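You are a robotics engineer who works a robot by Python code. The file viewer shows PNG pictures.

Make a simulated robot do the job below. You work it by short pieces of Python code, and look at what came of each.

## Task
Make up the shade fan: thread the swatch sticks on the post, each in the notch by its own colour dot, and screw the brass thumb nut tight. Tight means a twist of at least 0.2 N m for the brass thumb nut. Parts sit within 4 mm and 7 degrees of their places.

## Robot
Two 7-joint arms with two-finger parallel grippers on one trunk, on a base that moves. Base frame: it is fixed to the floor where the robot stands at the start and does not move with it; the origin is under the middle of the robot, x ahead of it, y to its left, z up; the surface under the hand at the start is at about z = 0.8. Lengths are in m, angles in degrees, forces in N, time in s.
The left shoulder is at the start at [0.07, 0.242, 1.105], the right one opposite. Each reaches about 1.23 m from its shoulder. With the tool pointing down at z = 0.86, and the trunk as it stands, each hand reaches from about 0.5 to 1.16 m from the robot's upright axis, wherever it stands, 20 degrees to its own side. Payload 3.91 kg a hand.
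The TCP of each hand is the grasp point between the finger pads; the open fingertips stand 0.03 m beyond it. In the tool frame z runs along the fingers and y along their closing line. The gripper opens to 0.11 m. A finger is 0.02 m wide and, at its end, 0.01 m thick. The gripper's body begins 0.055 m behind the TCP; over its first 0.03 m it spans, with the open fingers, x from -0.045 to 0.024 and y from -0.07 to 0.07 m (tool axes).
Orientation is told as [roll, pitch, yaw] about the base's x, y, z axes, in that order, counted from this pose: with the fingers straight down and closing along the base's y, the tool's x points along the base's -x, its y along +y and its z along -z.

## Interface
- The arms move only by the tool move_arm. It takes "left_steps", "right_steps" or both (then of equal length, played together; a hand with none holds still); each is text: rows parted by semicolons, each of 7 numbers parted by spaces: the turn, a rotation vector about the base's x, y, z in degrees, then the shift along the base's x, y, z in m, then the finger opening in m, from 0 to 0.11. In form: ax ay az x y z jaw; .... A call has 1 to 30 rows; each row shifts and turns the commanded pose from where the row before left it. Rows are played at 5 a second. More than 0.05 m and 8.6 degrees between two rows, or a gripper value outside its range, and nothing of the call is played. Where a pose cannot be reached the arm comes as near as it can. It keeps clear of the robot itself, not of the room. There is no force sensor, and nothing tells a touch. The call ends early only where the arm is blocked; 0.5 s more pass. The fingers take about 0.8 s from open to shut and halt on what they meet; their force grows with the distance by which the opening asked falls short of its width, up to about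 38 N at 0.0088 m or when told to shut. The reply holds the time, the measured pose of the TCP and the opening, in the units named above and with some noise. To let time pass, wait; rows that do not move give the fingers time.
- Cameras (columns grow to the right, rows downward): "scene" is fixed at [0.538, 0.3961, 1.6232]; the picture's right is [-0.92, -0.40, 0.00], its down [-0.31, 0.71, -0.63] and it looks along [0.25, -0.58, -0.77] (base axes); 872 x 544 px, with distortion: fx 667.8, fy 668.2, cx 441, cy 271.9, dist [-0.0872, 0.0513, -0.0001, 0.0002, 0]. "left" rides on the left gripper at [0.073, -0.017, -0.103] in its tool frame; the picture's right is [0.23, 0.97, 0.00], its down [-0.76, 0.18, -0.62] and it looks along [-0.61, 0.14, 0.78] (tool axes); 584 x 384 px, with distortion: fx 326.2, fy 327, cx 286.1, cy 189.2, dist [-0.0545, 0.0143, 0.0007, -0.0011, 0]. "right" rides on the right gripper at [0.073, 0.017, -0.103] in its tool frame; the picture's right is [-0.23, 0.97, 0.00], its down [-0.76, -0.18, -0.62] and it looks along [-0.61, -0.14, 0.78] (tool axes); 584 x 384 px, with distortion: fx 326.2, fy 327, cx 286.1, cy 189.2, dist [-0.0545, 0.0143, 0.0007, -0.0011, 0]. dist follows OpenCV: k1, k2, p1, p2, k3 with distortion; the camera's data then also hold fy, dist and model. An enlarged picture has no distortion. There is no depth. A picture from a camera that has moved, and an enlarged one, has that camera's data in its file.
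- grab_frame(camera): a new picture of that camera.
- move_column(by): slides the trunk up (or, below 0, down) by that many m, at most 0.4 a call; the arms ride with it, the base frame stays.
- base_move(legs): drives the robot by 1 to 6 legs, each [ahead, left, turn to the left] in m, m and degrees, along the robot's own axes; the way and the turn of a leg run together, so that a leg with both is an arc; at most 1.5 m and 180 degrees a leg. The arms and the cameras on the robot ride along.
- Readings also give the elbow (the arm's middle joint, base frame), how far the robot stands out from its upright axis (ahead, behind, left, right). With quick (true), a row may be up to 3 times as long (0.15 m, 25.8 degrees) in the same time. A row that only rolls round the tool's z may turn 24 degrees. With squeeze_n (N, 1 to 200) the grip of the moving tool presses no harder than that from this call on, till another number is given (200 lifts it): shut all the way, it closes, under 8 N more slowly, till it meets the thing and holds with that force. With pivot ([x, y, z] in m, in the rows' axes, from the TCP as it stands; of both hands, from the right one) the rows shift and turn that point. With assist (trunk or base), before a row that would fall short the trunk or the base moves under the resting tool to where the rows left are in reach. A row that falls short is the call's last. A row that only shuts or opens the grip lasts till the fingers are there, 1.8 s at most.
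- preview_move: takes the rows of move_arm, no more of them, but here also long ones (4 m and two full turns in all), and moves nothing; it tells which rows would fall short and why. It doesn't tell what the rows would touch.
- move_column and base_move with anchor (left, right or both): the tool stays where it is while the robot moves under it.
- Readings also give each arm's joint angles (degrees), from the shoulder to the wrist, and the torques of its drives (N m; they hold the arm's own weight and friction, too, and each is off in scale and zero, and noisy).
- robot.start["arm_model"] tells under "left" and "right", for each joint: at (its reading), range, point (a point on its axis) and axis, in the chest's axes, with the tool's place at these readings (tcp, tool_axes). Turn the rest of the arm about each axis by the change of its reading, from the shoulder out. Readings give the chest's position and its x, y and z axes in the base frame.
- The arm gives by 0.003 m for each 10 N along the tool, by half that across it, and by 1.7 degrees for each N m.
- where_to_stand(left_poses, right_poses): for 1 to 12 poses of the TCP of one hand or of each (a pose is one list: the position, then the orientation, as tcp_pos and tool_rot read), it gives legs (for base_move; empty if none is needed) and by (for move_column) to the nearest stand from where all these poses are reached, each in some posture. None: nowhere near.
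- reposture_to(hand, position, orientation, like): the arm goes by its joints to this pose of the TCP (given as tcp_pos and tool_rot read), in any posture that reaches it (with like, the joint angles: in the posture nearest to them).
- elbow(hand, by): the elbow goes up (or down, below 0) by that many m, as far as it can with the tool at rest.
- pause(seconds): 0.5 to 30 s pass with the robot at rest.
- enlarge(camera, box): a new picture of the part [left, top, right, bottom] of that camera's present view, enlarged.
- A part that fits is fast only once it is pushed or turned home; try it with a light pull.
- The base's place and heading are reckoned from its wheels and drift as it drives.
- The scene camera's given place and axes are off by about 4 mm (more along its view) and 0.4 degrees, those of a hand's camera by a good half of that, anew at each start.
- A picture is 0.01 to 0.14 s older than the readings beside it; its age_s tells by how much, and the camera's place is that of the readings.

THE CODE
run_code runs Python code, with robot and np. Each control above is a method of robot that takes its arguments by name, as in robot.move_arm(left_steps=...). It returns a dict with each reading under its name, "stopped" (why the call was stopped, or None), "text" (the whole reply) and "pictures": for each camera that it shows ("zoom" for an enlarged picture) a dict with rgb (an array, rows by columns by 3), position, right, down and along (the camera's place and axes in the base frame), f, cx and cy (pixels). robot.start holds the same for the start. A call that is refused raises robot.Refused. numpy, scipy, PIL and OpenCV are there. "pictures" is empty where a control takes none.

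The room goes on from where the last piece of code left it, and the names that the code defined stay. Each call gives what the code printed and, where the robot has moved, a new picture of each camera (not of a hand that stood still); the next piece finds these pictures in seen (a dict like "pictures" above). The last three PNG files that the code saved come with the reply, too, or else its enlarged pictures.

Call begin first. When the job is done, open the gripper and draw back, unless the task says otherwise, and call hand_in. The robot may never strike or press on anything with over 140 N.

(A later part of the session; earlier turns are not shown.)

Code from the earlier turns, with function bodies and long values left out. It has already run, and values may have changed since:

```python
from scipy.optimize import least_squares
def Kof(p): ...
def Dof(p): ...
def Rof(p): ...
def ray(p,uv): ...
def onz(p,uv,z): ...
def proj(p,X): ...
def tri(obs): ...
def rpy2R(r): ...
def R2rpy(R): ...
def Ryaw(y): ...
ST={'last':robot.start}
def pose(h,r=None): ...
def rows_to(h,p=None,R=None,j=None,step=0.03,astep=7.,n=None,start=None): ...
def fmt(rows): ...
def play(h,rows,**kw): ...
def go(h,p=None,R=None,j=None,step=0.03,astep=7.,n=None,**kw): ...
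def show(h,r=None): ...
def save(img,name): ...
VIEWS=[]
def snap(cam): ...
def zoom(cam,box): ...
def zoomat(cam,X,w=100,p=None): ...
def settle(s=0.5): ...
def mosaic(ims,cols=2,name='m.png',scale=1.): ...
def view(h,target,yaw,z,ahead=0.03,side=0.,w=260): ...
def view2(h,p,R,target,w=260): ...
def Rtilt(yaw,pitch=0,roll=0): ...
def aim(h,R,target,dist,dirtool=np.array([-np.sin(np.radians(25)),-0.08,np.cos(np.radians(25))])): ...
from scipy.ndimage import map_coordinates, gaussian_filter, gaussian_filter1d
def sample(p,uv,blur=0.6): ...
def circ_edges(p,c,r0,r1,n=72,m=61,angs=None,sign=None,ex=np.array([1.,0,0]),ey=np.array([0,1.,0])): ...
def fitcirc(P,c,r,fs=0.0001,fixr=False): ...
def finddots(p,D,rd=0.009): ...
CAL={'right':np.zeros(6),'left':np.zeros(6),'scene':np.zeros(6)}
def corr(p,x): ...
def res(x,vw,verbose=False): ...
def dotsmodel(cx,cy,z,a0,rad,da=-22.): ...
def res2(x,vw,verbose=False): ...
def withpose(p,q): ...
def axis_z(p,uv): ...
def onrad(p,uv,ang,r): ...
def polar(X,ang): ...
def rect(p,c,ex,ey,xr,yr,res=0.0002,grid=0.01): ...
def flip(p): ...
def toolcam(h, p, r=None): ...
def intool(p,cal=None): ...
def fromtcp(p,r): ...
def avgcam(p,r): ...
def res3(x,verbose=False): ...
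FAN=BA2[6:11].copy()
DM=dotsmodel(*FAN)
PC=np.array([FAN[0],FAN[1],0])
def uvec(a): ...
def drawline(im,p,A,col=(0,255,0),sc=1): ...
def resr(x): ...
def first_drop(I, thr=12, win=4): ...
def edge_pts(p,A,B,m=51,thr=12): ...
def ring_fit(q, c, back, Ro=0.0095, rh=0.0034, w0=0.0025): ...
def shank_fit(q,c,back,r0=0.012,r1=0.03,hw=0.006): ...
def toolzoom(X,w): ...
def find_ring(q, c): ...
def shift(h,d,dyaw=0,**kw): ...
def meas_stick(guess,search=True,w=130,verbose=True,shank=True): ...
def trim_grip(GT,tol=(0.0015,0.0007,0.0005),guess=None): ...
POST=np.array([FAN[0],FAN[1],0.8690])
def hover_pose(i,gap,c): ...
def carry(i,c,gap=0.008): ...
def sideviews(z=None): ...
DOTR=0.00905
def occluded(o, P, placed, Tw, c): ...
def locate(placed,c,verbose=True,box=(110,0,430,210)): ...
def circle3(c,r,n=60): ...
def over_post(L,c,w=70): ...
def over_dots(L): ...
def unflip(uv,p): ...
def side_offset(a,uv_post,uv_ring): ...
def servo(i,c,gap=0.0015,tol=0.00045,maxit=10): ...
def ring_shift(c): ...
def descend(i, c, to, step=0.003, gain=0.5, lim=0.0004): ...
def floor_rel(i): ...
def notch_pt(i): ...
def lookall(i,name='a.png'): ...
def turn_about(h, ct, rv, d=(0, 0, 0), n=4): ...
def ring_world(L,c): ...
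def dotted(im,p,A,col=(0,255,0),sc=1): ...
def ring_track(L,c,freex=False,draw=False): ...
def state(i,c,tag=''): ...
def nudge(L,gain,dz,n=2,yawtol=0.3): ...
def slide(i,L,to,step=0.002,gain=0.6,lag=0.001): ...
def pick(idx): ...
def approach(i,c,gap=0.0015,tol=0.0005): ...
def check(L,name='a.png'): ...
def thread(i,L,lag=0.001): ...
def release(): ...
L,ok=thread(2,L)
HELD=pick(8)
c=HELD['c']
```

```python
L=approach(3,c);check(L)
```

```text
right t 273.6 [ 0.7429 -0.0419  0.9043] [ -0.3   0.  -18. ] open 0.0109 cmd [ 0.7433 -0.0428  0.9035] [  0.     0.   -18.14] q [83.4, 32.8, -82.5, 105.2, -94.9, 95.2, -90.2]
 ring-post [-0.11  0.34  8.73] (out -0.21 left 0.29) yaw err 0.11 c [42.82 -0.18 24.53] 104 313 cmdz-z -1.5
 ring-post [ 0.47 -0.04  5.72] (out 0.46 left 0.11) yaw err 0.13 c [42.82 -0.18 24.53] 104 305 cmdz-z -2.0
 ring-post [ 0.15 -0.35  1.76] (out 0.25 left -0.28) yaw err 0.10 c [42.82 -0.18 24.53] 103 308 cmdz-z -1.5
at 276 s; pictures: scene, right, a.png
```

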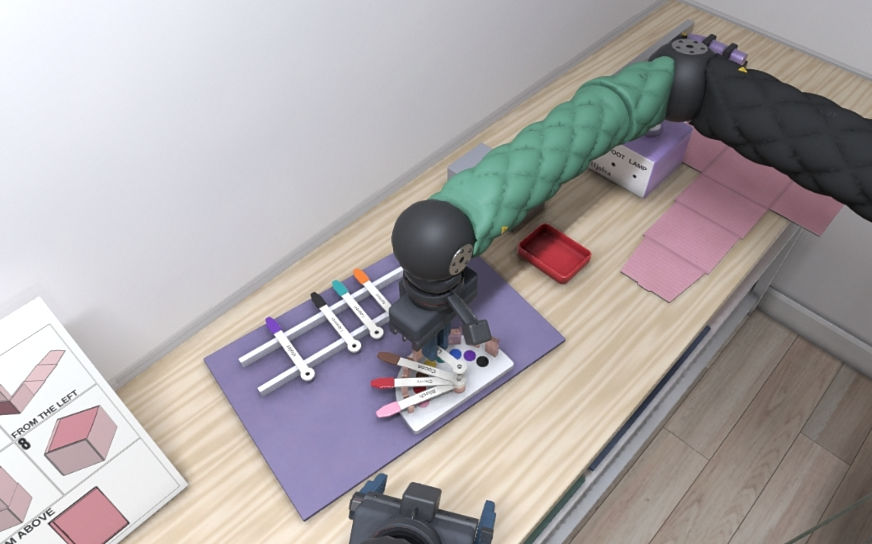

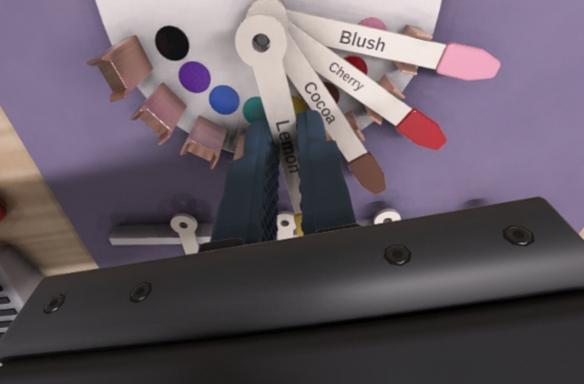

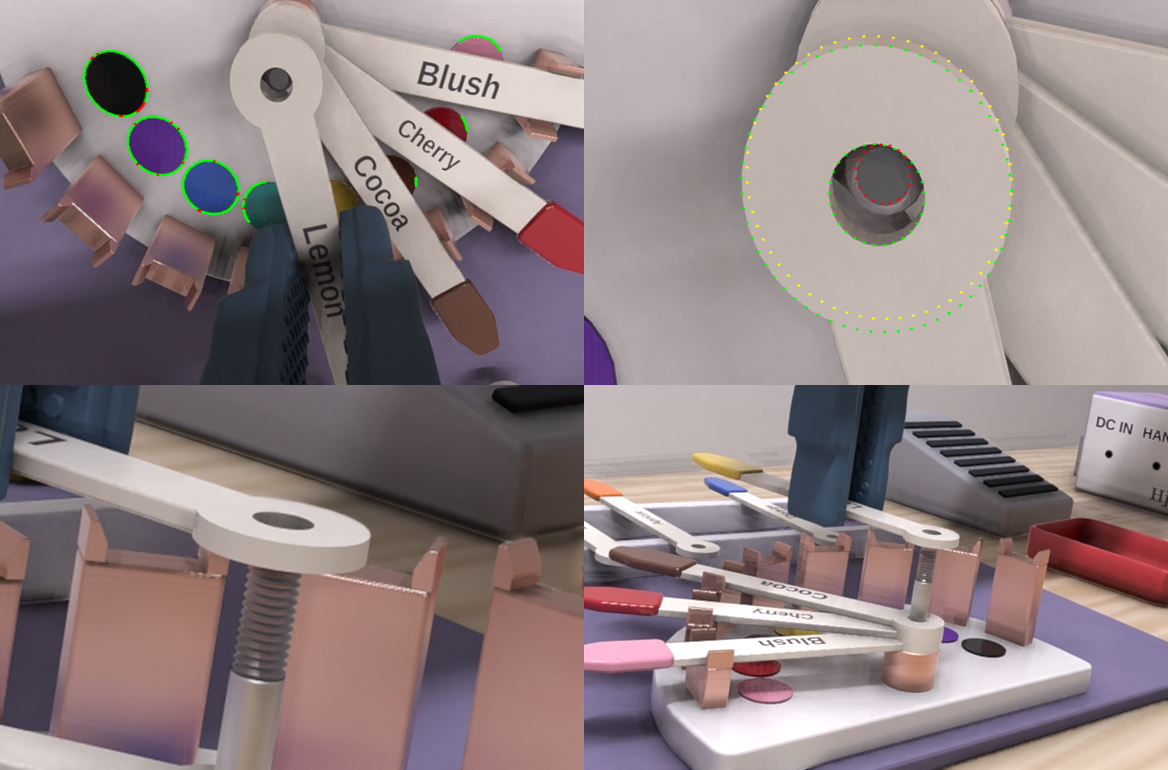

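```python
L,ok=thread(3,L);print(ok,floor_rel(3))
lookall(3)
```

```text
ring-post [ 0.71 -0.86  0.27] (out 0.95 left -0.60) yaw err 0.10 c [42.82 -0.18 24.53] 106 301 cmdz-z -2.0
 ring-post [-0.4   0.48 -0.7 ] (out -0.53 left 0.33) yaw err 0.13 c [42.82 -0.18 24.52] 101 303 cmdz-z -1.6
 ring-post [ 0.33  0.08 -2.88] (out 0.29 left 0.18) yaw err 0.11 c [42.82 -0.17 24.53] 103 306 cmdz-z -1.4
 ring-post [-0.42  0.47 -5.22] (out -0.54 left 0.32) yaw err 0.13 c [42.82 -0.17 24.51] 105 310 cmdz-z -1.1
 ring-post [-0.08 -0.17 -6.82] (out -0.02 left -0.19) yaw err 0.12 c [42.82 -0.17 24.51] 107 302 cmdz-z -1.4
 ring-post [-0.04  0.25 -8.32] (out -0.11 left 0.23) yaw err 0.13 c [42.82 -0.17 24.51] 109 301 cmdz-z -1.9
 ring-post [ -0.24  -0.06 -10.51] (out -0.21 left -0.14) yaw err 0.12 c [42.82 -0.17 24.51] 112 306 cmdz-z -1.7
 ring-post [  0.51   0.29 -11.91] (out 0.39 left 0.44) yaw err 0.10 c [42.82 -0.16 24.5 ] 114 310 cmdz-z -1.5
 ring-post [ -0.07  -0.58 -12.37] (out 0.11 left -0.58) yaw err 0.11 c [42.82 -0.16 24.51] 114 294 cmdz-z -1.7
 ring-post [  0.49   0.03 -12.74] (out 0.46 left 0.18) yaw err 0.20 c [42.82 -0.18 24.51] 112 315 cmdz-z -1.8
 ring-post [  0.27  -0.23 -13.88] (out 0.33 left -0.13) yaw err 0.13 c [42.82 -0.17 24.5 ] 115 294 cmdz-z -1.4
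 ring-post [  0.24  -0.22 -13.86] (out 0.30 left -0.13) yaw err 0.14 c [42.82 -0.17 24.5 ] 115 300 cmdz-z -2.0
 ring-post [ -0.38  -0.05 -15.22] (out -0.35 left -0.17) yaw err 0.03 c [42.82 -0.16 24.5 ] 111 307 cmdz-z -1.9
 ring-post [ -0.38  -0.01 -15.16] (out -0.36 left -0.13) yaw err 0.02 c [42.82 -0.14 24.48] 110 305 cmdz-z -2.6
 ring-post [ -0.38   0.15 -16.73] (out -0.41 left 0.02) yaw err 0.08 c [42.82 -0.14 24.48] 113 303 cmdz-z -1.6
 ring-post [  0.04  -0.41 -18.15] (out 0.17 left -0.38) yaw err 0.13 c [42.82 -0.15 24.49] 117 313 cmdz-z -2.1
 ring-post [  0.3    0.4  -20.19] (out 0.16 left 0.47) yaw err 0.12 c [42.82 -0.15 24.49] 115 305 cmdz-z -2.0
 ring-post [ -0.4    0.16 -22.08] (out -0.43 left 0.03) yaw err 0.10 c [42.82 -0.15 24.5 ] 100 300 cmdz-z -2.2
 ring-post [ -0.21   0.34 -23.51] (out -0.30 left 0.25) yaw err 0.32 c [42.82 -0.19 24.48] 99 301 cmdz-z -2.0
True -0.026609701328144775
at 299 s; pictures: scene, right, a.png
```

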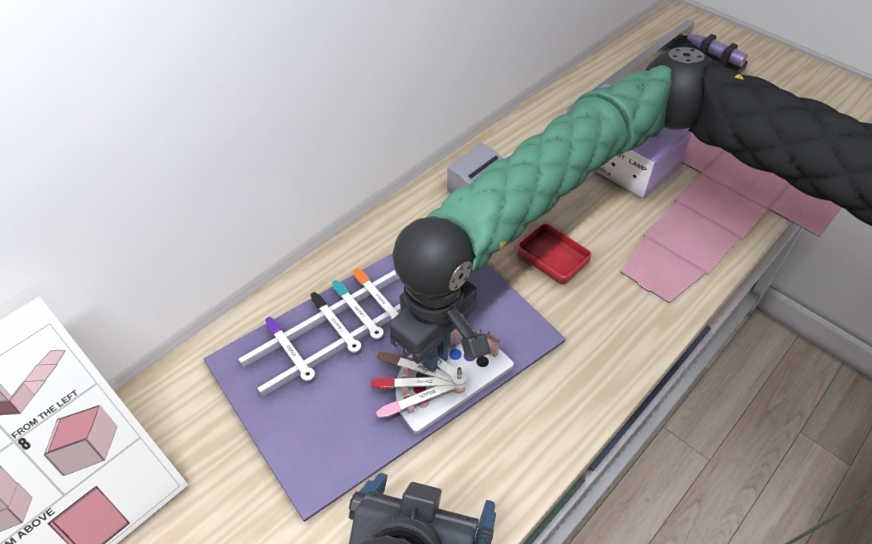

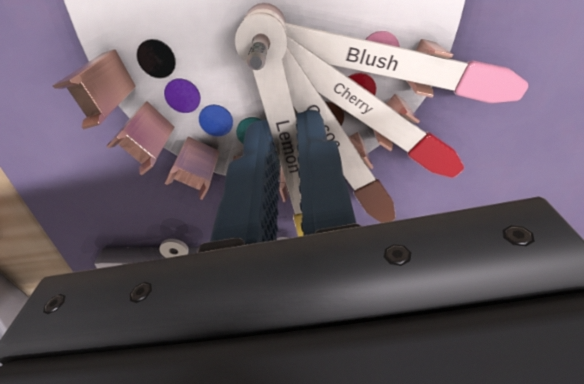

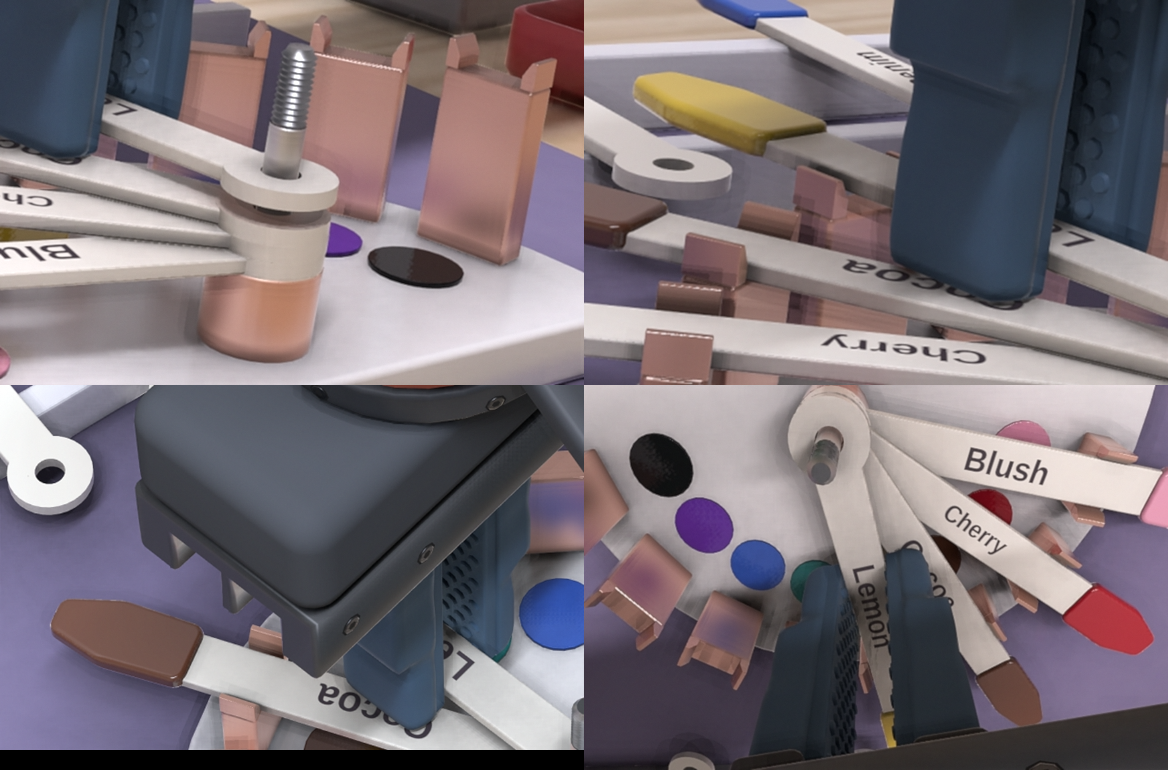

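```python
release();lookall(3,'b.png')
HELD=pick(4);c=HELD['c']
```

```text
ring(tool,mm) [43.1   0.57 43.89] ang 0.11 w 12.02 off -0.10 n 90 e 0.013 hole [-0.   -0.01  0.  ] 3.36
ring(tool,mm) [42.27 -0.35 29.45] ang 0.13 w 11.87 off -0.06 n 90 e 0.012 hole [-0.   -0.01  0.  ] 3.36
ring(tool,mm) [43.24 -0.11 25.42] ang 0.15 w 11.83 off -0.04 n 90 e 0.011 hole [-0.   -0.01  0.  ] 3.36
ring(tool,mm) [43.42 -0.14 25.22] ang 0.11 w 12.08 off -0.19 n 90 e 0.016 hole [-0.01 -0.01  0.  ] 3.36
right t 312.6 [ 0.8804 -0.0828  0.8636] [ -0.2  -0.1 -29.1] open 0.0108 cmd [ 0.8813 -0.083   0.8633] [  0.     0.   -29.31] q [81.9, 29.1, -82.9, 85.2, -97.8, 92.3, -95.5]
ring(tool,mm) [43.42 -0.15 25.24] ang 0.14 w 12.12 off -0.22 n 90 e 0.017 hole [-0.   -0.01  0.  ] 3.37
at 313 s; pictures: scene, right, b.png
```

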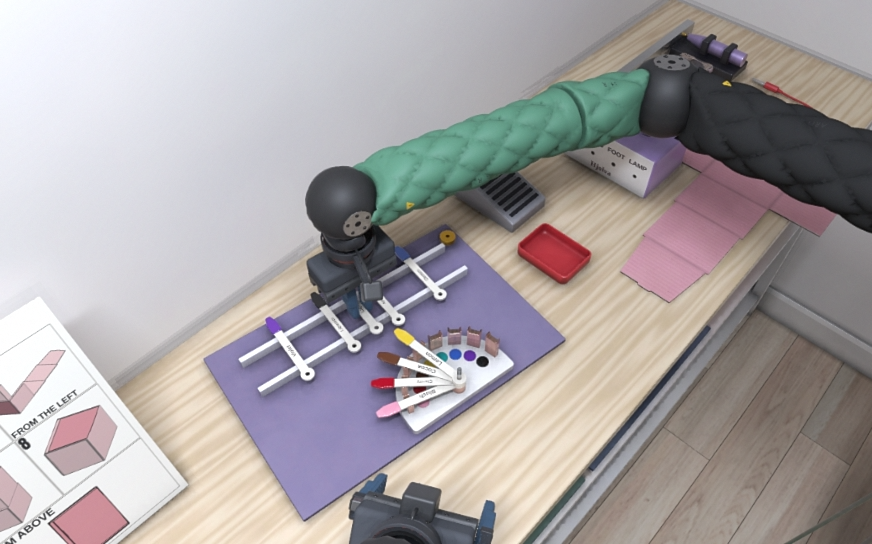

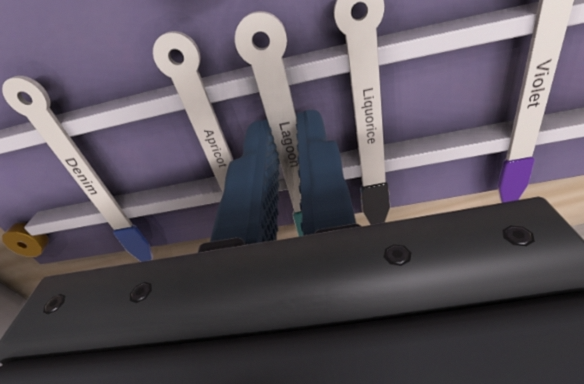

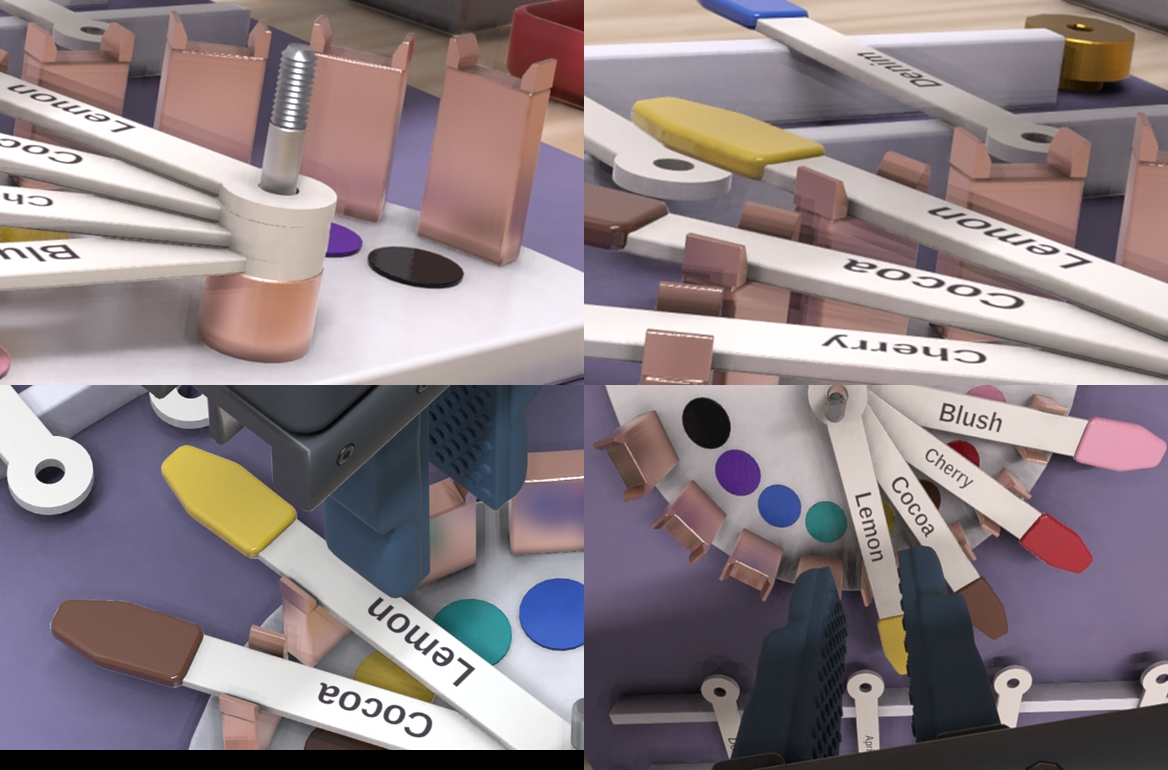

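```python
L=approach(4,c);check(L);print(L['n'])
```

```text
right t 317.3 [ 0.7364 -0.0566  0.9056] [  0.    0.1 -39.7] open 0.0108 cmd [ 0.7358 -0.0575  0.9042] [  0.     0.   -40.14] q [83.1, 34.5, -81.9, 106.8, -94.7, 95.5, -68.6]
 ring-post [0.44 0.24 8.71] (out 0.18 left 0.46) yaw err 0.42 c [43.42 -0.15 25.32] 99 217 cmdz-z -1.5
 ring-post [0.22 0.19 5.35] (out 0.05 left 0.29) yaw err -0.15 c [43.42 -0.15 25.31] 100 215 cmdz-z -1.6
 ring-post [0.84 0.22 1.01] (out 0.51 left 0.71) yaw err -0.14 c [43.42 -0.16 25.3 ] 101 207 cmdz-z -0.8
 ring-post [0.01 0.19 1.53] (out -0.11 left 0.15) yaw err -0.13 c [43.42 -0.16 25.31] 102 208 cmdz-z -0.8
[ 0 10  7  3  0 30 80 78]
at 321 s; pictures: scene, right, a.png
```

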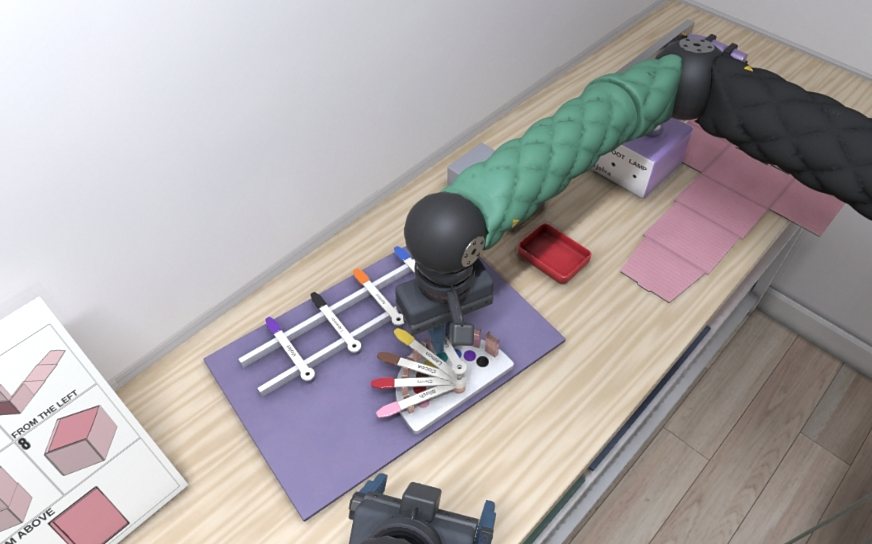

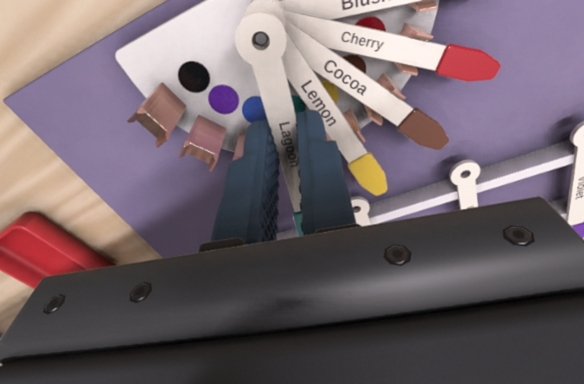

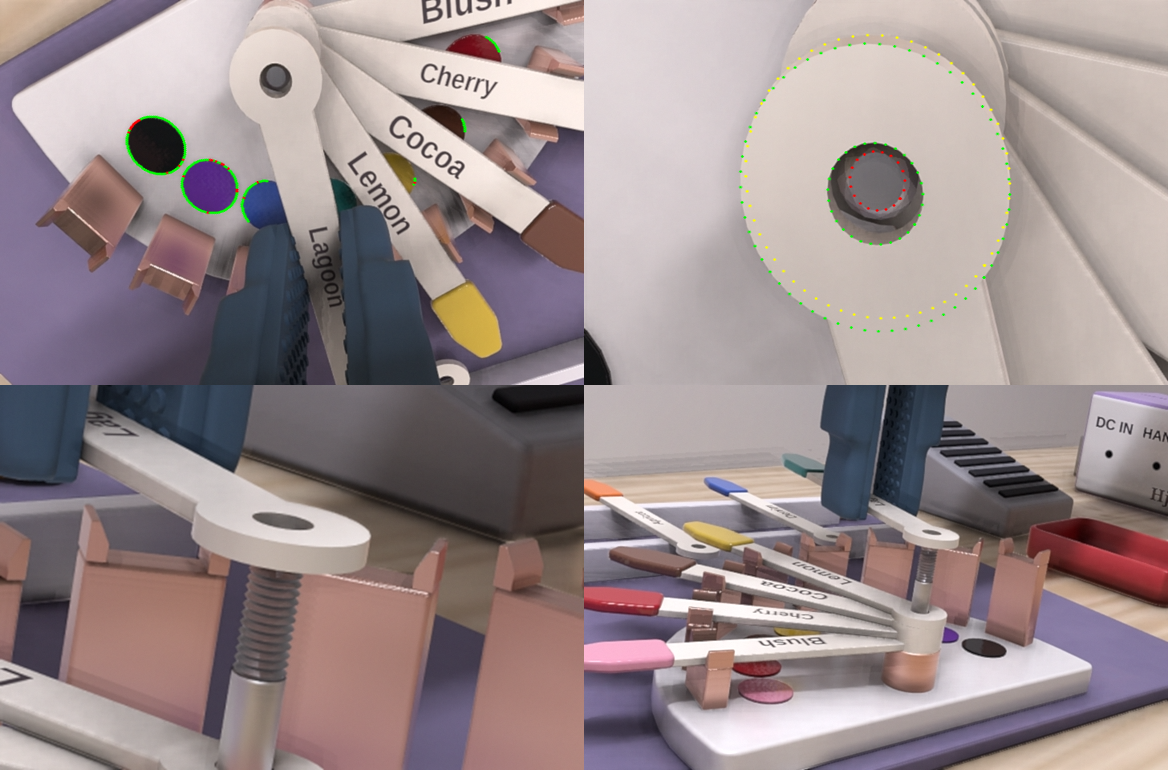

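```python
KEEP=[]
_state=state
def state(i,c,tag=''):
    L=_state(i,c,tag);KEEP.append((i,L['q']));L['q'].pop(('_b',0.7),None);return L
L,ok=thread(4,L);print(ok,floor_rel(4))
lookall(4)
```

```text
ring-post [-0.62 -0.92 -0.11] (out 0.12 left -1.10) yaw err -0.15 c [43.42 -0.16 25.3 ] 104 203 cmdz-z -1.2
 ring-post [-0.32  0.51 -0.62] (out -0.57 left 0.19) yaw err -0.14 c [43.42 -0.16 25.29] 102 201 cmdz-z -1.2
 ring-post [-0.6  -0.4  -2.23] (out -0.20 left -0.70) yaw err -0.15 c [43.42 -0.16 25.31] 104 200 cmdz-z -1.5
 ring-post [-0.04 -0.51 -4.58] (out 0.30 left -0.41) yaw err -0.12 c [43.42 -0.16 25.31] 106 208 cmdz-z -1.2
 ring-post [-0.17  0.63 -5.98] (out -0.54 left 0.38) yaw err -0.15 c [43.42 -0.16 25.29] 108 194 cmdz-z -1.8
 ring-post [ 0.04  0.59 -7.5 ] (out -0.35 left 0.48) yaw err -0.04 c [43.42 -0.18 25.3 ] 109 210 cmdz-z -2.3
 ring-post [ 0.34 -0.57 -9.62] (out 0.63 left -0.22) yaw err -0.13 c [43.42 -0.17 25.31] 115 202 cmdz-z -2.2
 ring-post [  0.55  -0.58 -11.17] (out 0.79 left -0.08) yaw err -0.17 c [43.42 -0.17 25.33] 114 203 cmdz-z -2.5
 ring-post [ -0.48   0.39 -12.37] (out -0.62 left -0.01) yaw err -0.15 c [43.42 -0.17 25.31] 108 204 cmdz-z -2.0
 ring-post [ -0.06  -0.03 -13.89] (out -0.02 left -0.06) yaw err -0.12 c [43.42 -0.17 25.3 ] 111 205 cmdz-z -1.1
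 ring-post [ -0.26  -0.47 -14.21] (out 0.10 left -0.53) yaw err -0.24 c [43.42 -0.15 25.3 ] 111 197 cmdz-z -1.9
 ring-post [  0.48   0.   -14.84] (out 0.36 left 0.31) yaw err -0.10 c [43.42 -0.17 25.31] 112 209 cmdz-z -2.0
 ring-post [  0.16  -0.09 -15.63] (out 0.18 left 0.04) yaw err -0.19 c [43.42 -0.17 25.32] 112 199 cmdz-z -1.8
 ring-post [  0.23   0.31 -17.09] (out -0.03 left 0.39) yaw err -0.18 c [43.42 -0.17 25.32] 108 206 cmdz-z -1.5
 ring-post [  0.56  -0.01 -19.09] (out 0.44 left 0.35) yaw err -0.19 c [43.42 -0.18 25.32] 115 205 cmdz-z -1.5
 ring-post [ -0.34   0.21 -21.29] (out -0.39 left -0.06) yaw err -0.19 c [43.42 -0.18 25.33] 88 199 cmdz-z -1.3
True -0.023609701328144772
at 339 s; pictures: scene, right, a.png
```

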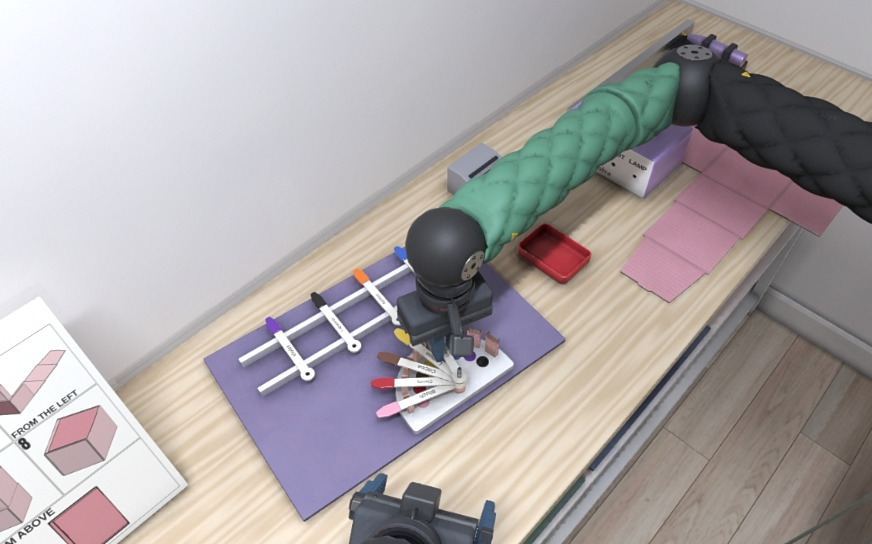

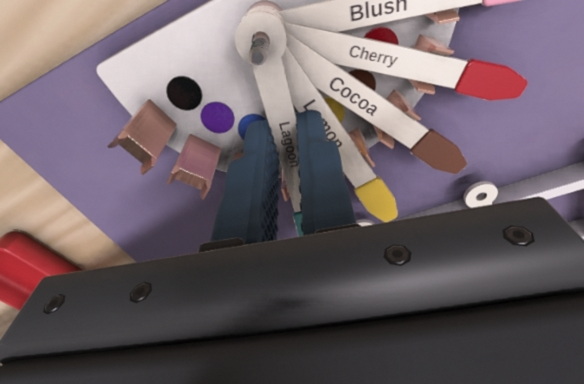

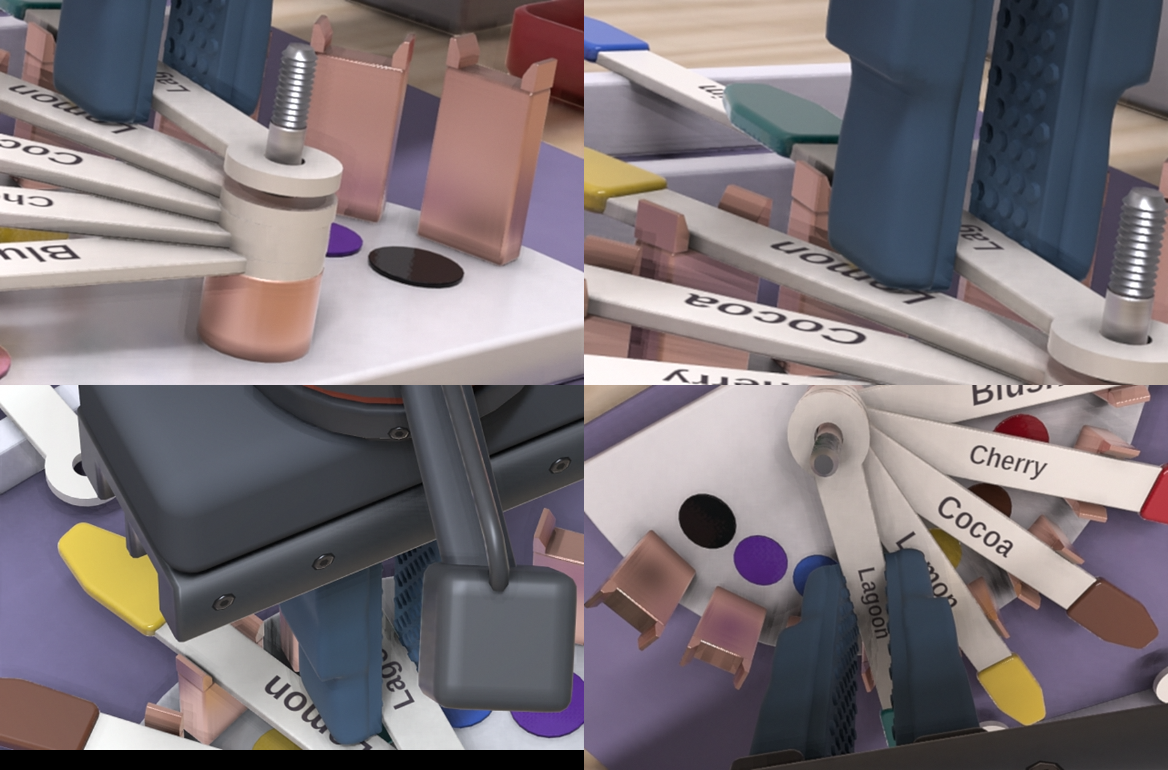

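```python
release();lookall(4,'b.png')
A0=FAN[3]-77;UF=uvec(A0);TF=uvec(A0+90);ZP=FAN[2]-0.001
q=KEEP[0][1];save(rect(q,PC+[0,0,ZP],UF,TF,(-0.035,0.06),(-0.1,0.0),res=0.00015),'a.png')
```

```text
at 344 s; pictures: scene, right, b.png, a.png
```

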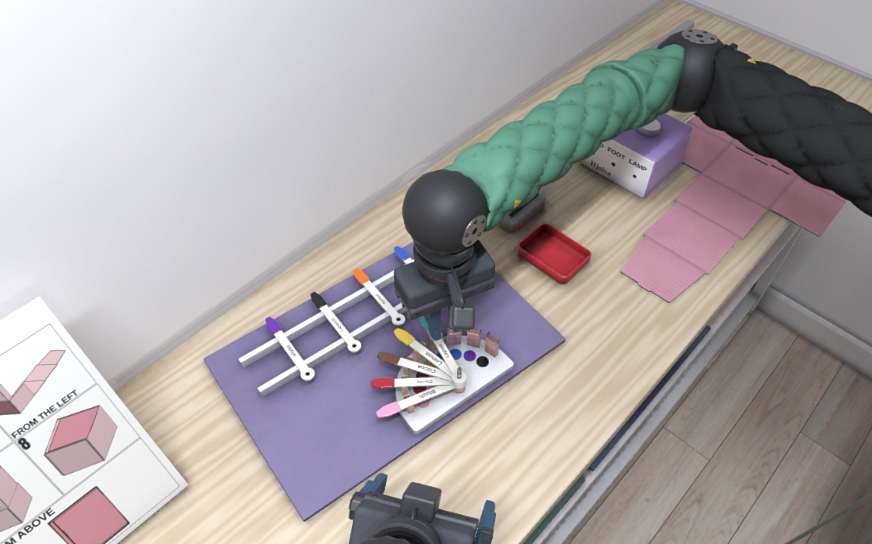

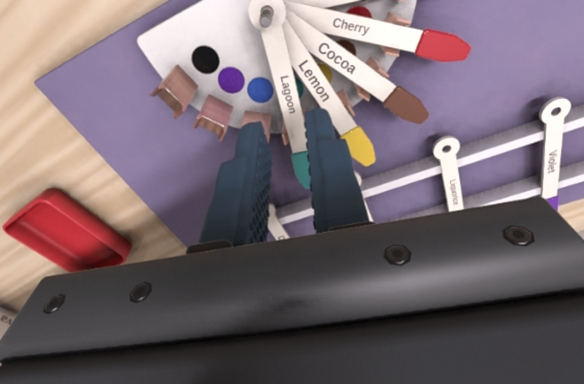

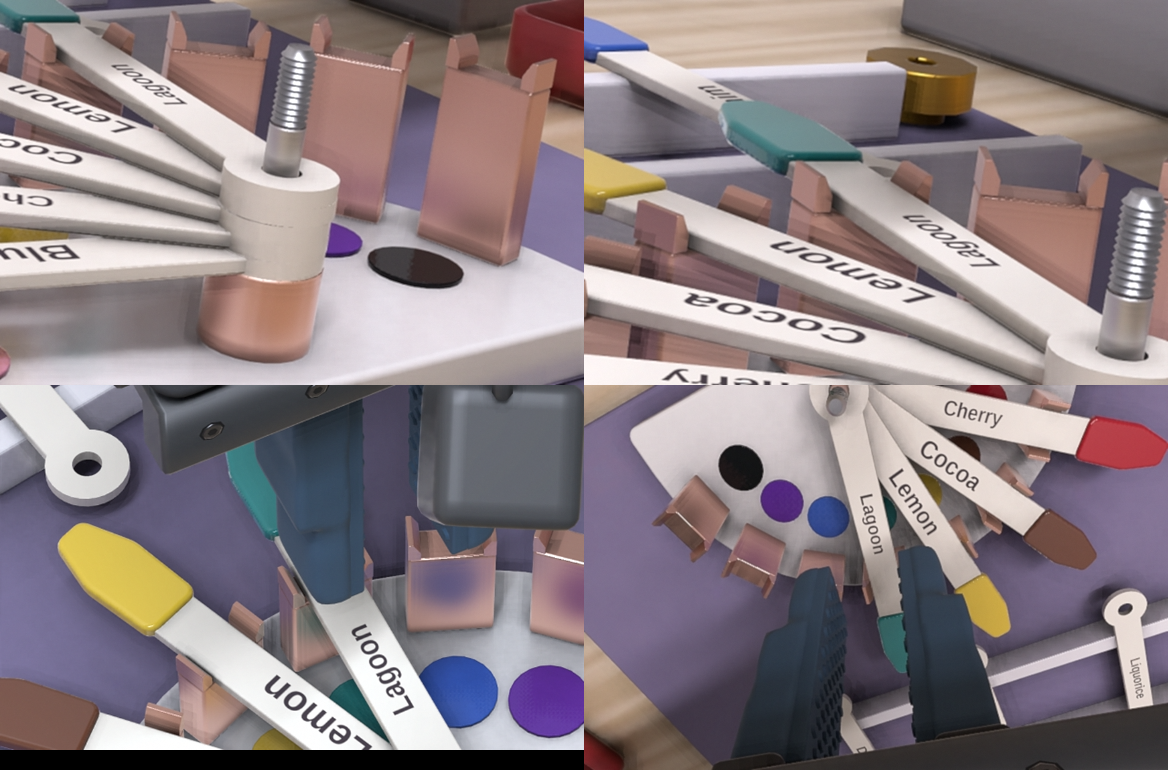

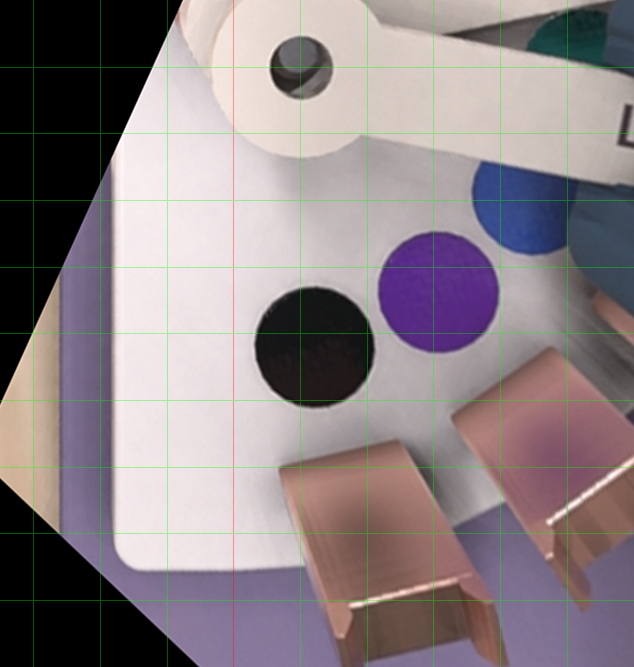

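```python
ZE=FAN[2]-0.0018
def edge_meas(q,P,N,w=0.002,sgn=-1):
    rr=np.linspace(-w,w,41);X=P[:,None]+N[:,None]*rr[None,:,None]
    I=sample(q,proj(q,X.reshape(-1,3)).reshape(len(P),41,2),0.7)
    g=np.gradient(I.mean(2),axis=1)*np.reshape(sgn,(-1,1));ok=~np.isnan(g).any(1);g=np.nan_to_num(g)
    g=gaussian_filter1d(g,1.0,axis=1);k=np.argmax(g,1);ok&=(k>0)&(k<40);k=np.clip(k,1,39);ar=np.arange(len(k))
    g0,g1,g2=g[ar,k-1],g[ar,k],g[ar,k+1];dk=0.5*(g0-g2)/np.minimum(g0-2*g1+g2,-1e-9)
    ok&=g1/(rr[1]-rr[0])>15/0.001
    return rr[k]+np.clip(dk,-1,1)*(rr[1]-rr[0]),ok
tb=np.linspace(-0.015,-0.078,50);PB=PC+[0,0,ZE]-0.018*UF+tb[:,None]*TF;NB=np.tile(-UF,(50,1))
ub=np.linspace(-0.012,0.0,20);PRm=PC+[0,0,ZE]+ub[:,None]*UF-0.0858*TF;NR=np.tile(-TF,(20,1))
DB=[];DR=[]
for nm,q in [('v%d'%k,VIEWS[k]['q']) for k in (2,3,4,5,8)]+[('k%d'%k,KEEP[k][1]) for k in (0,5,10,15)]:
    d,ok=edge_meas(q,PB,NB);d2,ok2=edge_meas(q,PRm,NR)
    print(nm,'cam u %.1f'%((q['position']-PC)@UF*1e3),(np.where(ok,d,np.nan)[::7]*1e3).round(2),(np.where(ok2,d2,np.nan)[::3]*1e3).round(2))
    DB.append(np.where(ok,d,np.nan));DR.append(np.where(ok2,d2,np.nan))
```

```text
v2 cam u -36.8 [-0.12 -0.11 -0.15 -0.09 -0.14 -0.03  0.04  0.02] [0.28 0.37 0.19 0.27 0.35 0.19 0.26]
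v3 cam u 49.2 [-0.01 -0.08 -0.06  0.07 -0.05  0.05  0.07  0.07] [ nan  nan  nan 0.34 0.42 0.29 0.43]
v4 cam u 2.8 [-0.16 -0.04 -0.16  0.02 -0.08 -0.2   0.   -0.13] [0.32 0.15 0.49 0.31 0.16 0.48 0.32]
v5 cam u -61.1 [-0.17 -0.2  -0.16 -0.24 -0.2  -0.18 -0.25 -0.23] [0.17 0.18 0.17 0.15 0.12 0.08 0.18]
v8 cam u 0.4 [-0.04 -0.03 -0.04 -0.06 -0.08 -0.14 -0.18 -0.09] [-0.07 -0.   -0.08  0.01 -0.05  0.   -0.04]
k0 cam u -25.0 [  nan   nan  0.05  0.02 -0.02 -0.04 -0.02 -0.06] [0.18 0.12 0.15 0.19 0.14 0.11 0.14]
k5 cam u -25.0 [  nan  0.26 -0.09 -0.04  0.04 -0.09 -0.09  0.05] [0.21 0.19 0.21 0.19 0.2  0.17 0.18]
k10 cam u -24.7 [  nan  0.26  0.06  0.01 -0.07 -0.06 -0.16   nan] [ nan  nan 0.2  0.23 0.26 0.2  0.22]
k15 cam u -25.2 [  nan  0.25 -0.08 -0.07 -0.06 -0.08 -0.09   nan] [ nan  nan  nan  nan 0.26 0.23 0.2 ]
at 344 s; pictures: none, as the robot has not moved
```

```python
EP=np.vstack([(PB+NB*-0.00007)[8:],PRm+NR*0.00027]);EN=np.vstack([NB[8:],NR])
def locate(placed,c,verbose=True,box=(110,0,430,210)):
    zq=zoom('right',box);r=ST['last']
    q0=corr(avgcam(zq,r),CAL['right']);x=np.zeros(6);qt=intool(zq)
    a=np.linspace(0,2*np.pi,90,endpoint=False);dirs=np.c_[np.cos(a),np.sin(a),0*a]
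    C=np.repeat(DM,len(a),0);N=np.tile(dirs,(8,1));ID=np.repeat(np.arange(8),len(a))
    def Tw(q):
        R=Rof(q)@Rof(qt).T;return R,q['position']-R@qt['position']
    for w in (0.003,0.0015,0.0007):
        q=corr(q0,x);vis=~occluded(q['position'],C+N*DOTR,placed,Tw(q),c)
        Cv,Nv,Iv=C[vis],N[vis],ID[vis]
        d,ok=edge_meas(q,Cv+Nv*DOTR,Nv,w,1);uv=proj(q,Cv+Nv*(DOTR+d)[:,None])[ok];Ck=Cv[ok];Ik=Iv[ok]
        vis=~occluded(q['position'],EP,placed,Tw(q),c);Pe,Ne=EP[vis],EN[vis]
        d,ok=edge_meas(q,Pe,Ne,w,-1);uve=proj(q,Pe+Ne*d[:,None])[ok];Pe,Ne=Pe[ok],Ne[ok]
        def errs(y):
            qq=corr(q0,y[:6])
            e=np.linalg.norm(onz(qq,uv,FAN[2])-Ck,axis=1)-DOTR-0.00003-y[6] if len(uv) else np.zeros(0)
            e2=((onz(qq,uve,ZE)-Pe)*Ne).sum(1) if len(uve) else np.zeros(0)
            return np.r_[e,e2]
        def f(y):
            e=errs(y)/(w/6); e=np.sign(e)*np.sqrt(np.log1p(e**2))*0.6
            return np.r_[e,y[:3]/0.0010,y[3:6]/0.001,y[6]/0.00004]
        s=least_squares(f,np.r_[x,0],x_scale=1e-3);x=s.x[:6]
    q=corr(q0,x);R,p=Tw(q)
    e=errs(s.x);inl=np.abs(e)<0.00018;Ik=np.r_[Ik,np.full(len(uve),8)].astype(int)
    o=dict(q=q,R=R,p=p,post=R.T@(POST-p),uv=np.vstack([uv,uve]),inl=inl,yaw=R2rpy(R)[2],n=np.bincount(Ik[inl],minlength=9))
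    if c is not None: o['err']=p+R@c+[0,0,-0.003]-POST
    if verbose: print('tcp',p,'rpy',R2rpy(R).round(2),'dx',(x[3:]*1e3).round(2),'dr %.2f'%(s.x[6]*1e3),'n',o['n'],len(e),'ring-post(mm)',(o['err']*1e3).round(2) if c is not None else '')
    return o
L=locate(5,None);save(over_dots(L),'b.png')
GT=np.array([0.043,0,0.0258])
HELD=pick(1);c=HELD['c']
L=approach(5,c);check(L);print(L['n'])
```

```text
tcp [ 0.7358 -0.0567  0.9312] rpy [ -0.26  -0.04 -40.27] dx [ 1.03  0.79 -0.06] dr -0.09 n [ 0 11  8  3  4 69 85 82 53] 336 ring-post(mm) 
ring(tool,mm) [44.34  2.57 42.52] ang 0.30 w 11.99 off -0.11 n 90 e 0.013 hole [-0. -0.  0.] 3.36
ring(tool,mm) [40.99 -1.05 31.99] ang -0.24 w 12.06 off -0.14 n 90 e 0.012 hole [-0. -0.  0.] 3.36
ring(tool,mm) [43.28  0.26 26.53] ang -0.13 w 12.05 off -0.18 n 90 e 0.015 hole [-0.   -0.01  0.  ] 3.36
ring(tool,mm) [43.25  0.21 26.57] ang -0.07 w 12.07 off -0.20 n 90 e 0.011 hole [-0. -0.  0.] 3.36
ring(tool,mm) [43.03 -0.43 25.68] ang -0.23 w 12.04 off -0.14 n 90 e 0.012 hole [-0.01 -0.    0.  ] 3.36
ring(tool,mm) [42.82 -0.13 25.59] ang 0.14 w 12.06 off -0.18 n 90 e 0.013 hole [ 0. -0.  0.] 3.36
right t 357.0 [ 0.826  -0.1817  0.8654] [ -0.1   0.  -28.9] open 0.011 cmd [ 0.8261 -0.181   0.8619] [  0.     0.   -29.17] q [80.8, 40.9, -81.8, 96.4, -97.1, 92.6, -96.3]
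ring(tool,mm) [42.81 -0.14 25.62] ang 0.12 w 12.10 off -0.19 n 90 e 0.012 hole [ 0.01 -0.    0.  ] 3.37
right t 362.0 [ 0.7211 -0.0661  0.9078] [ -0.3  -0.1 -61.9] open 0.011 cmd [ 0.7227 -0.0674  0.9046] [  0.     0.   -62.14] q [82.5, 35.9, -80.7, 109.0, -94.6, 96.5, -45.9]
 ring-post [-0.25 -0.14 10.  ] (out 0.01 left -0.29) yaw err 0.30 c [42.81 -0.15 25.69] 95 196 cmdz-z -2.9
 ring-post [ 0.42 -0.12  6.5 ] (out 0.30 left 0.31) yaw err 0.30 c [42.81 -0.15 25.68] 97 197 cmdz-z -2.9
 ring-post [-0.47  0.33  2.06] (out -0.51 left -0.26) yaw err 0.36 c [42.81 -0.15 25.68] 99 191 cmdz-z -1.9
 ring-post [-0.06 -0.03  1.52] (out -0.00 left -0.06) yaw err -0.14 c [42.81 -0.15 25.68] 101 197 cmdz-z -1.9
[ 0  0  8  4  4  0 30 89 62]
at 366 s; pictures: scene, right, b.png, a.png
```

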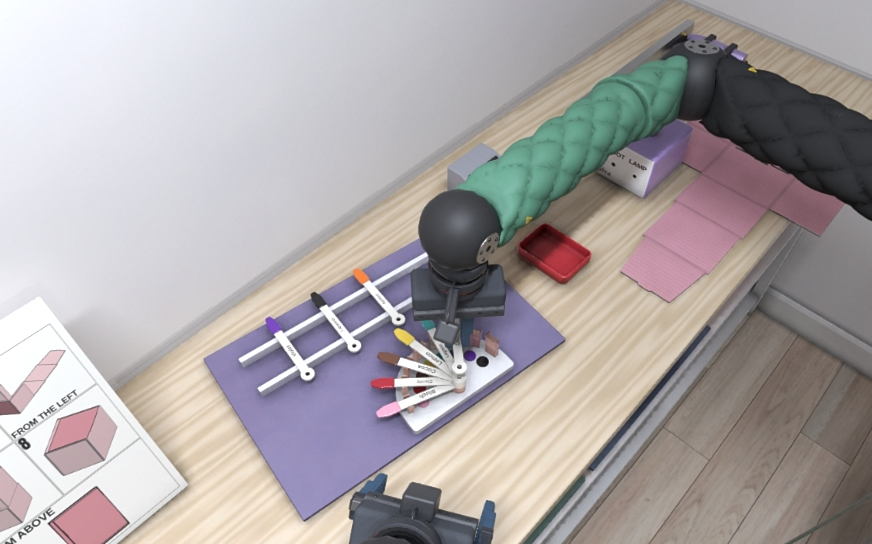

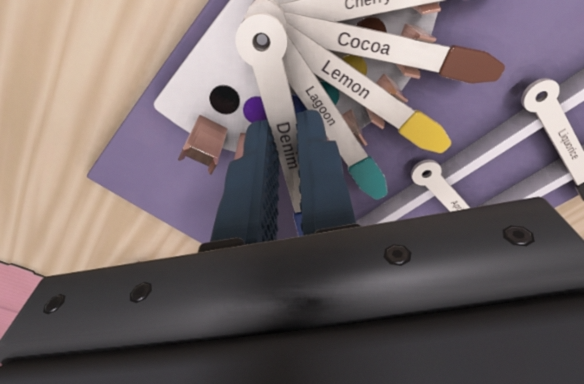

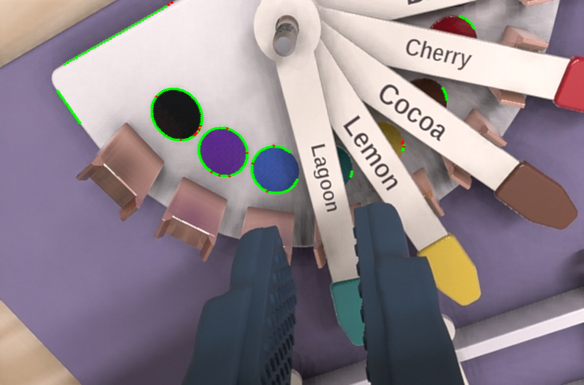

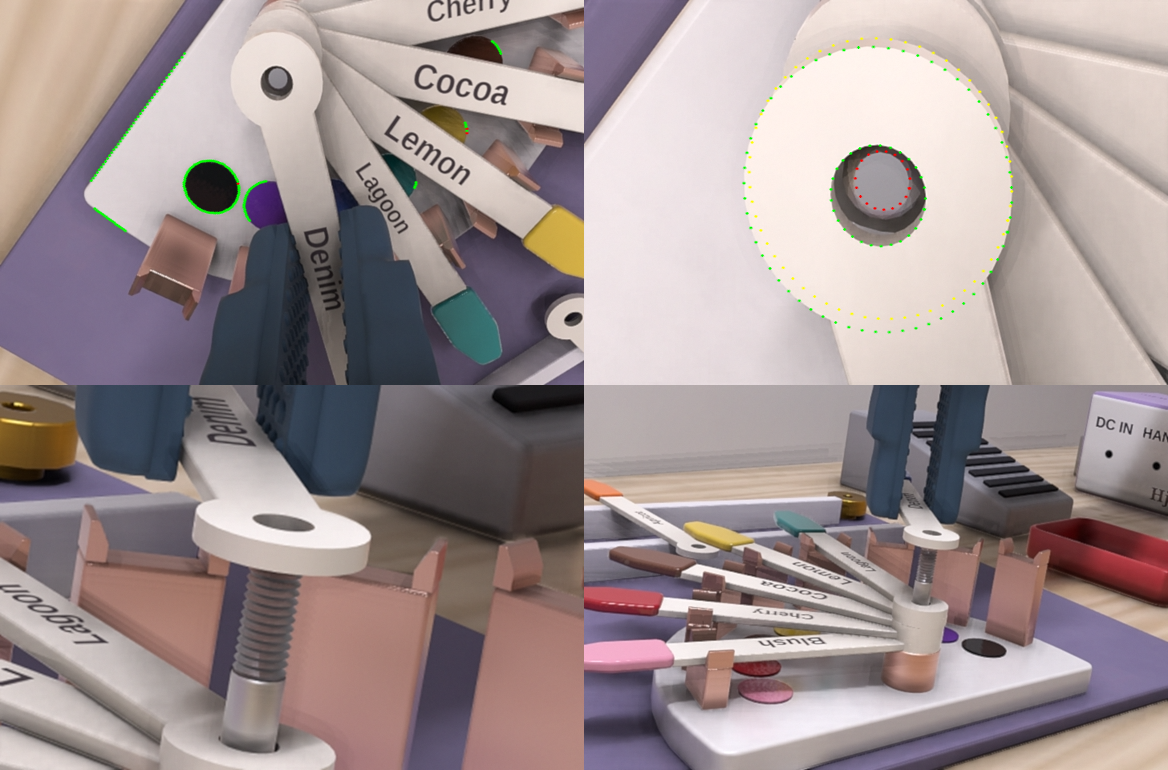

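```python
L,ok=thread(5,L);print(ok,floor_rel(5))
lookall(5)
```

```text
ring-post [0.06 0.46 0.14] (out -0.38 left 0.27) yaw err -0.16 c [42.81 -0.15 25.67] 99 191 cmdz-z -2.6
 ring-post [ 0.18 -0.71 -2.86] (out 0.71 left -0.17) yaw err -0.17 c [42.81 -0.14 25.68] 103 191 cmdz-z -1.4
 ring-post [-0.49 -0.52 -4.99] (out 0.23 left -0.68) yaw err -0.15 c [42.81 -0.15 25.67] 102 183 cmdz-z -1.4
 ring-post [-0.06 -0.65 -6.34] (out 0.55 left -0.36) yaw err -0.17 c [42.81 -0.14 25.66] 103 185 cmdz-z -2.0
 ring-post [ 0.56  0.14 -8.69] (out 0.14 left 0.56) yaw err -0.15 c [42.81 -0.16 25.68] 106 191 cmdz-z -1.7
 ring-post [ -0.57   0.25 -10.69] (out -0.48 left -0.39) yaw err -0.29 c [42.81 -0.14 25.68] 106 182 cmdz-z -1.7
 ring-post [ -0.26  -0.61 -11.46] (out 0.42 left -0.51) yaw err -0.20 c [42.81 -0.13 25.66] 110 183 cmdz-z -1.6
 ring-post [  0.54   0.35 -12.25] (out -0.06 left 0.64) yaw err -0.05 c [42.81 -0.15 25.68] 108 197 cmdz-z -1.4
 ring-post [ -0.2    0.46 -12.55] (out -0.50 left 0.04) yaw err -0.17 c [42.81 -0.15 25.67] 109 192 cmdz-z -1.7
 ring-post [  0.25  -0.08 -13.94] (out 0.19 left 0.18) yaw err -0.16 c [42.81 -0.15 25.68] 110 193 cmdz-z -0.9
 ring-post [ -0.49   0.01 -14.29] (out -0.24 left -0.43) yaw err -0.15 c [42.81 -0.14 25.68] 108 186 cmdz-z -1.7
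 ring-post [  0.42  -0.17 -14.78] (out 0.34 left 0.30) yaw err -0.04 c [42.81 -0.17 25.68] 109 189 cmdz-z -1.8
 ring-post [  0.14   0.43 -15.24] (out -0.31 left 0.33) yaw err -0.08 c [42.81 -0.18 25.66] 102 192 cmdz-z -2.1
 ring-post [ -0.23   0.38 -17.07] (out -0.44 left -0.02) yaw err -0.24 c [42.81 -0.17 25.69] 102 187 cmdz-z -0.8
 ring-post [  0.42   0.18 -17.45] (out 0.03 left 0.45) yaw err 0.04 c [42.81 -0.2  25.68] 100 195 cmdz-z -1.7
 ring-post [ -0.22   0.21 -18.8 ] (out -0.28 left -0.10) yaw err -0.19 c [42.81 -0.19 25.67] 104 189 cmdz-z -1.5
True -0.02060970132814477
at 384 s; pictures: scene, right, a.png
```

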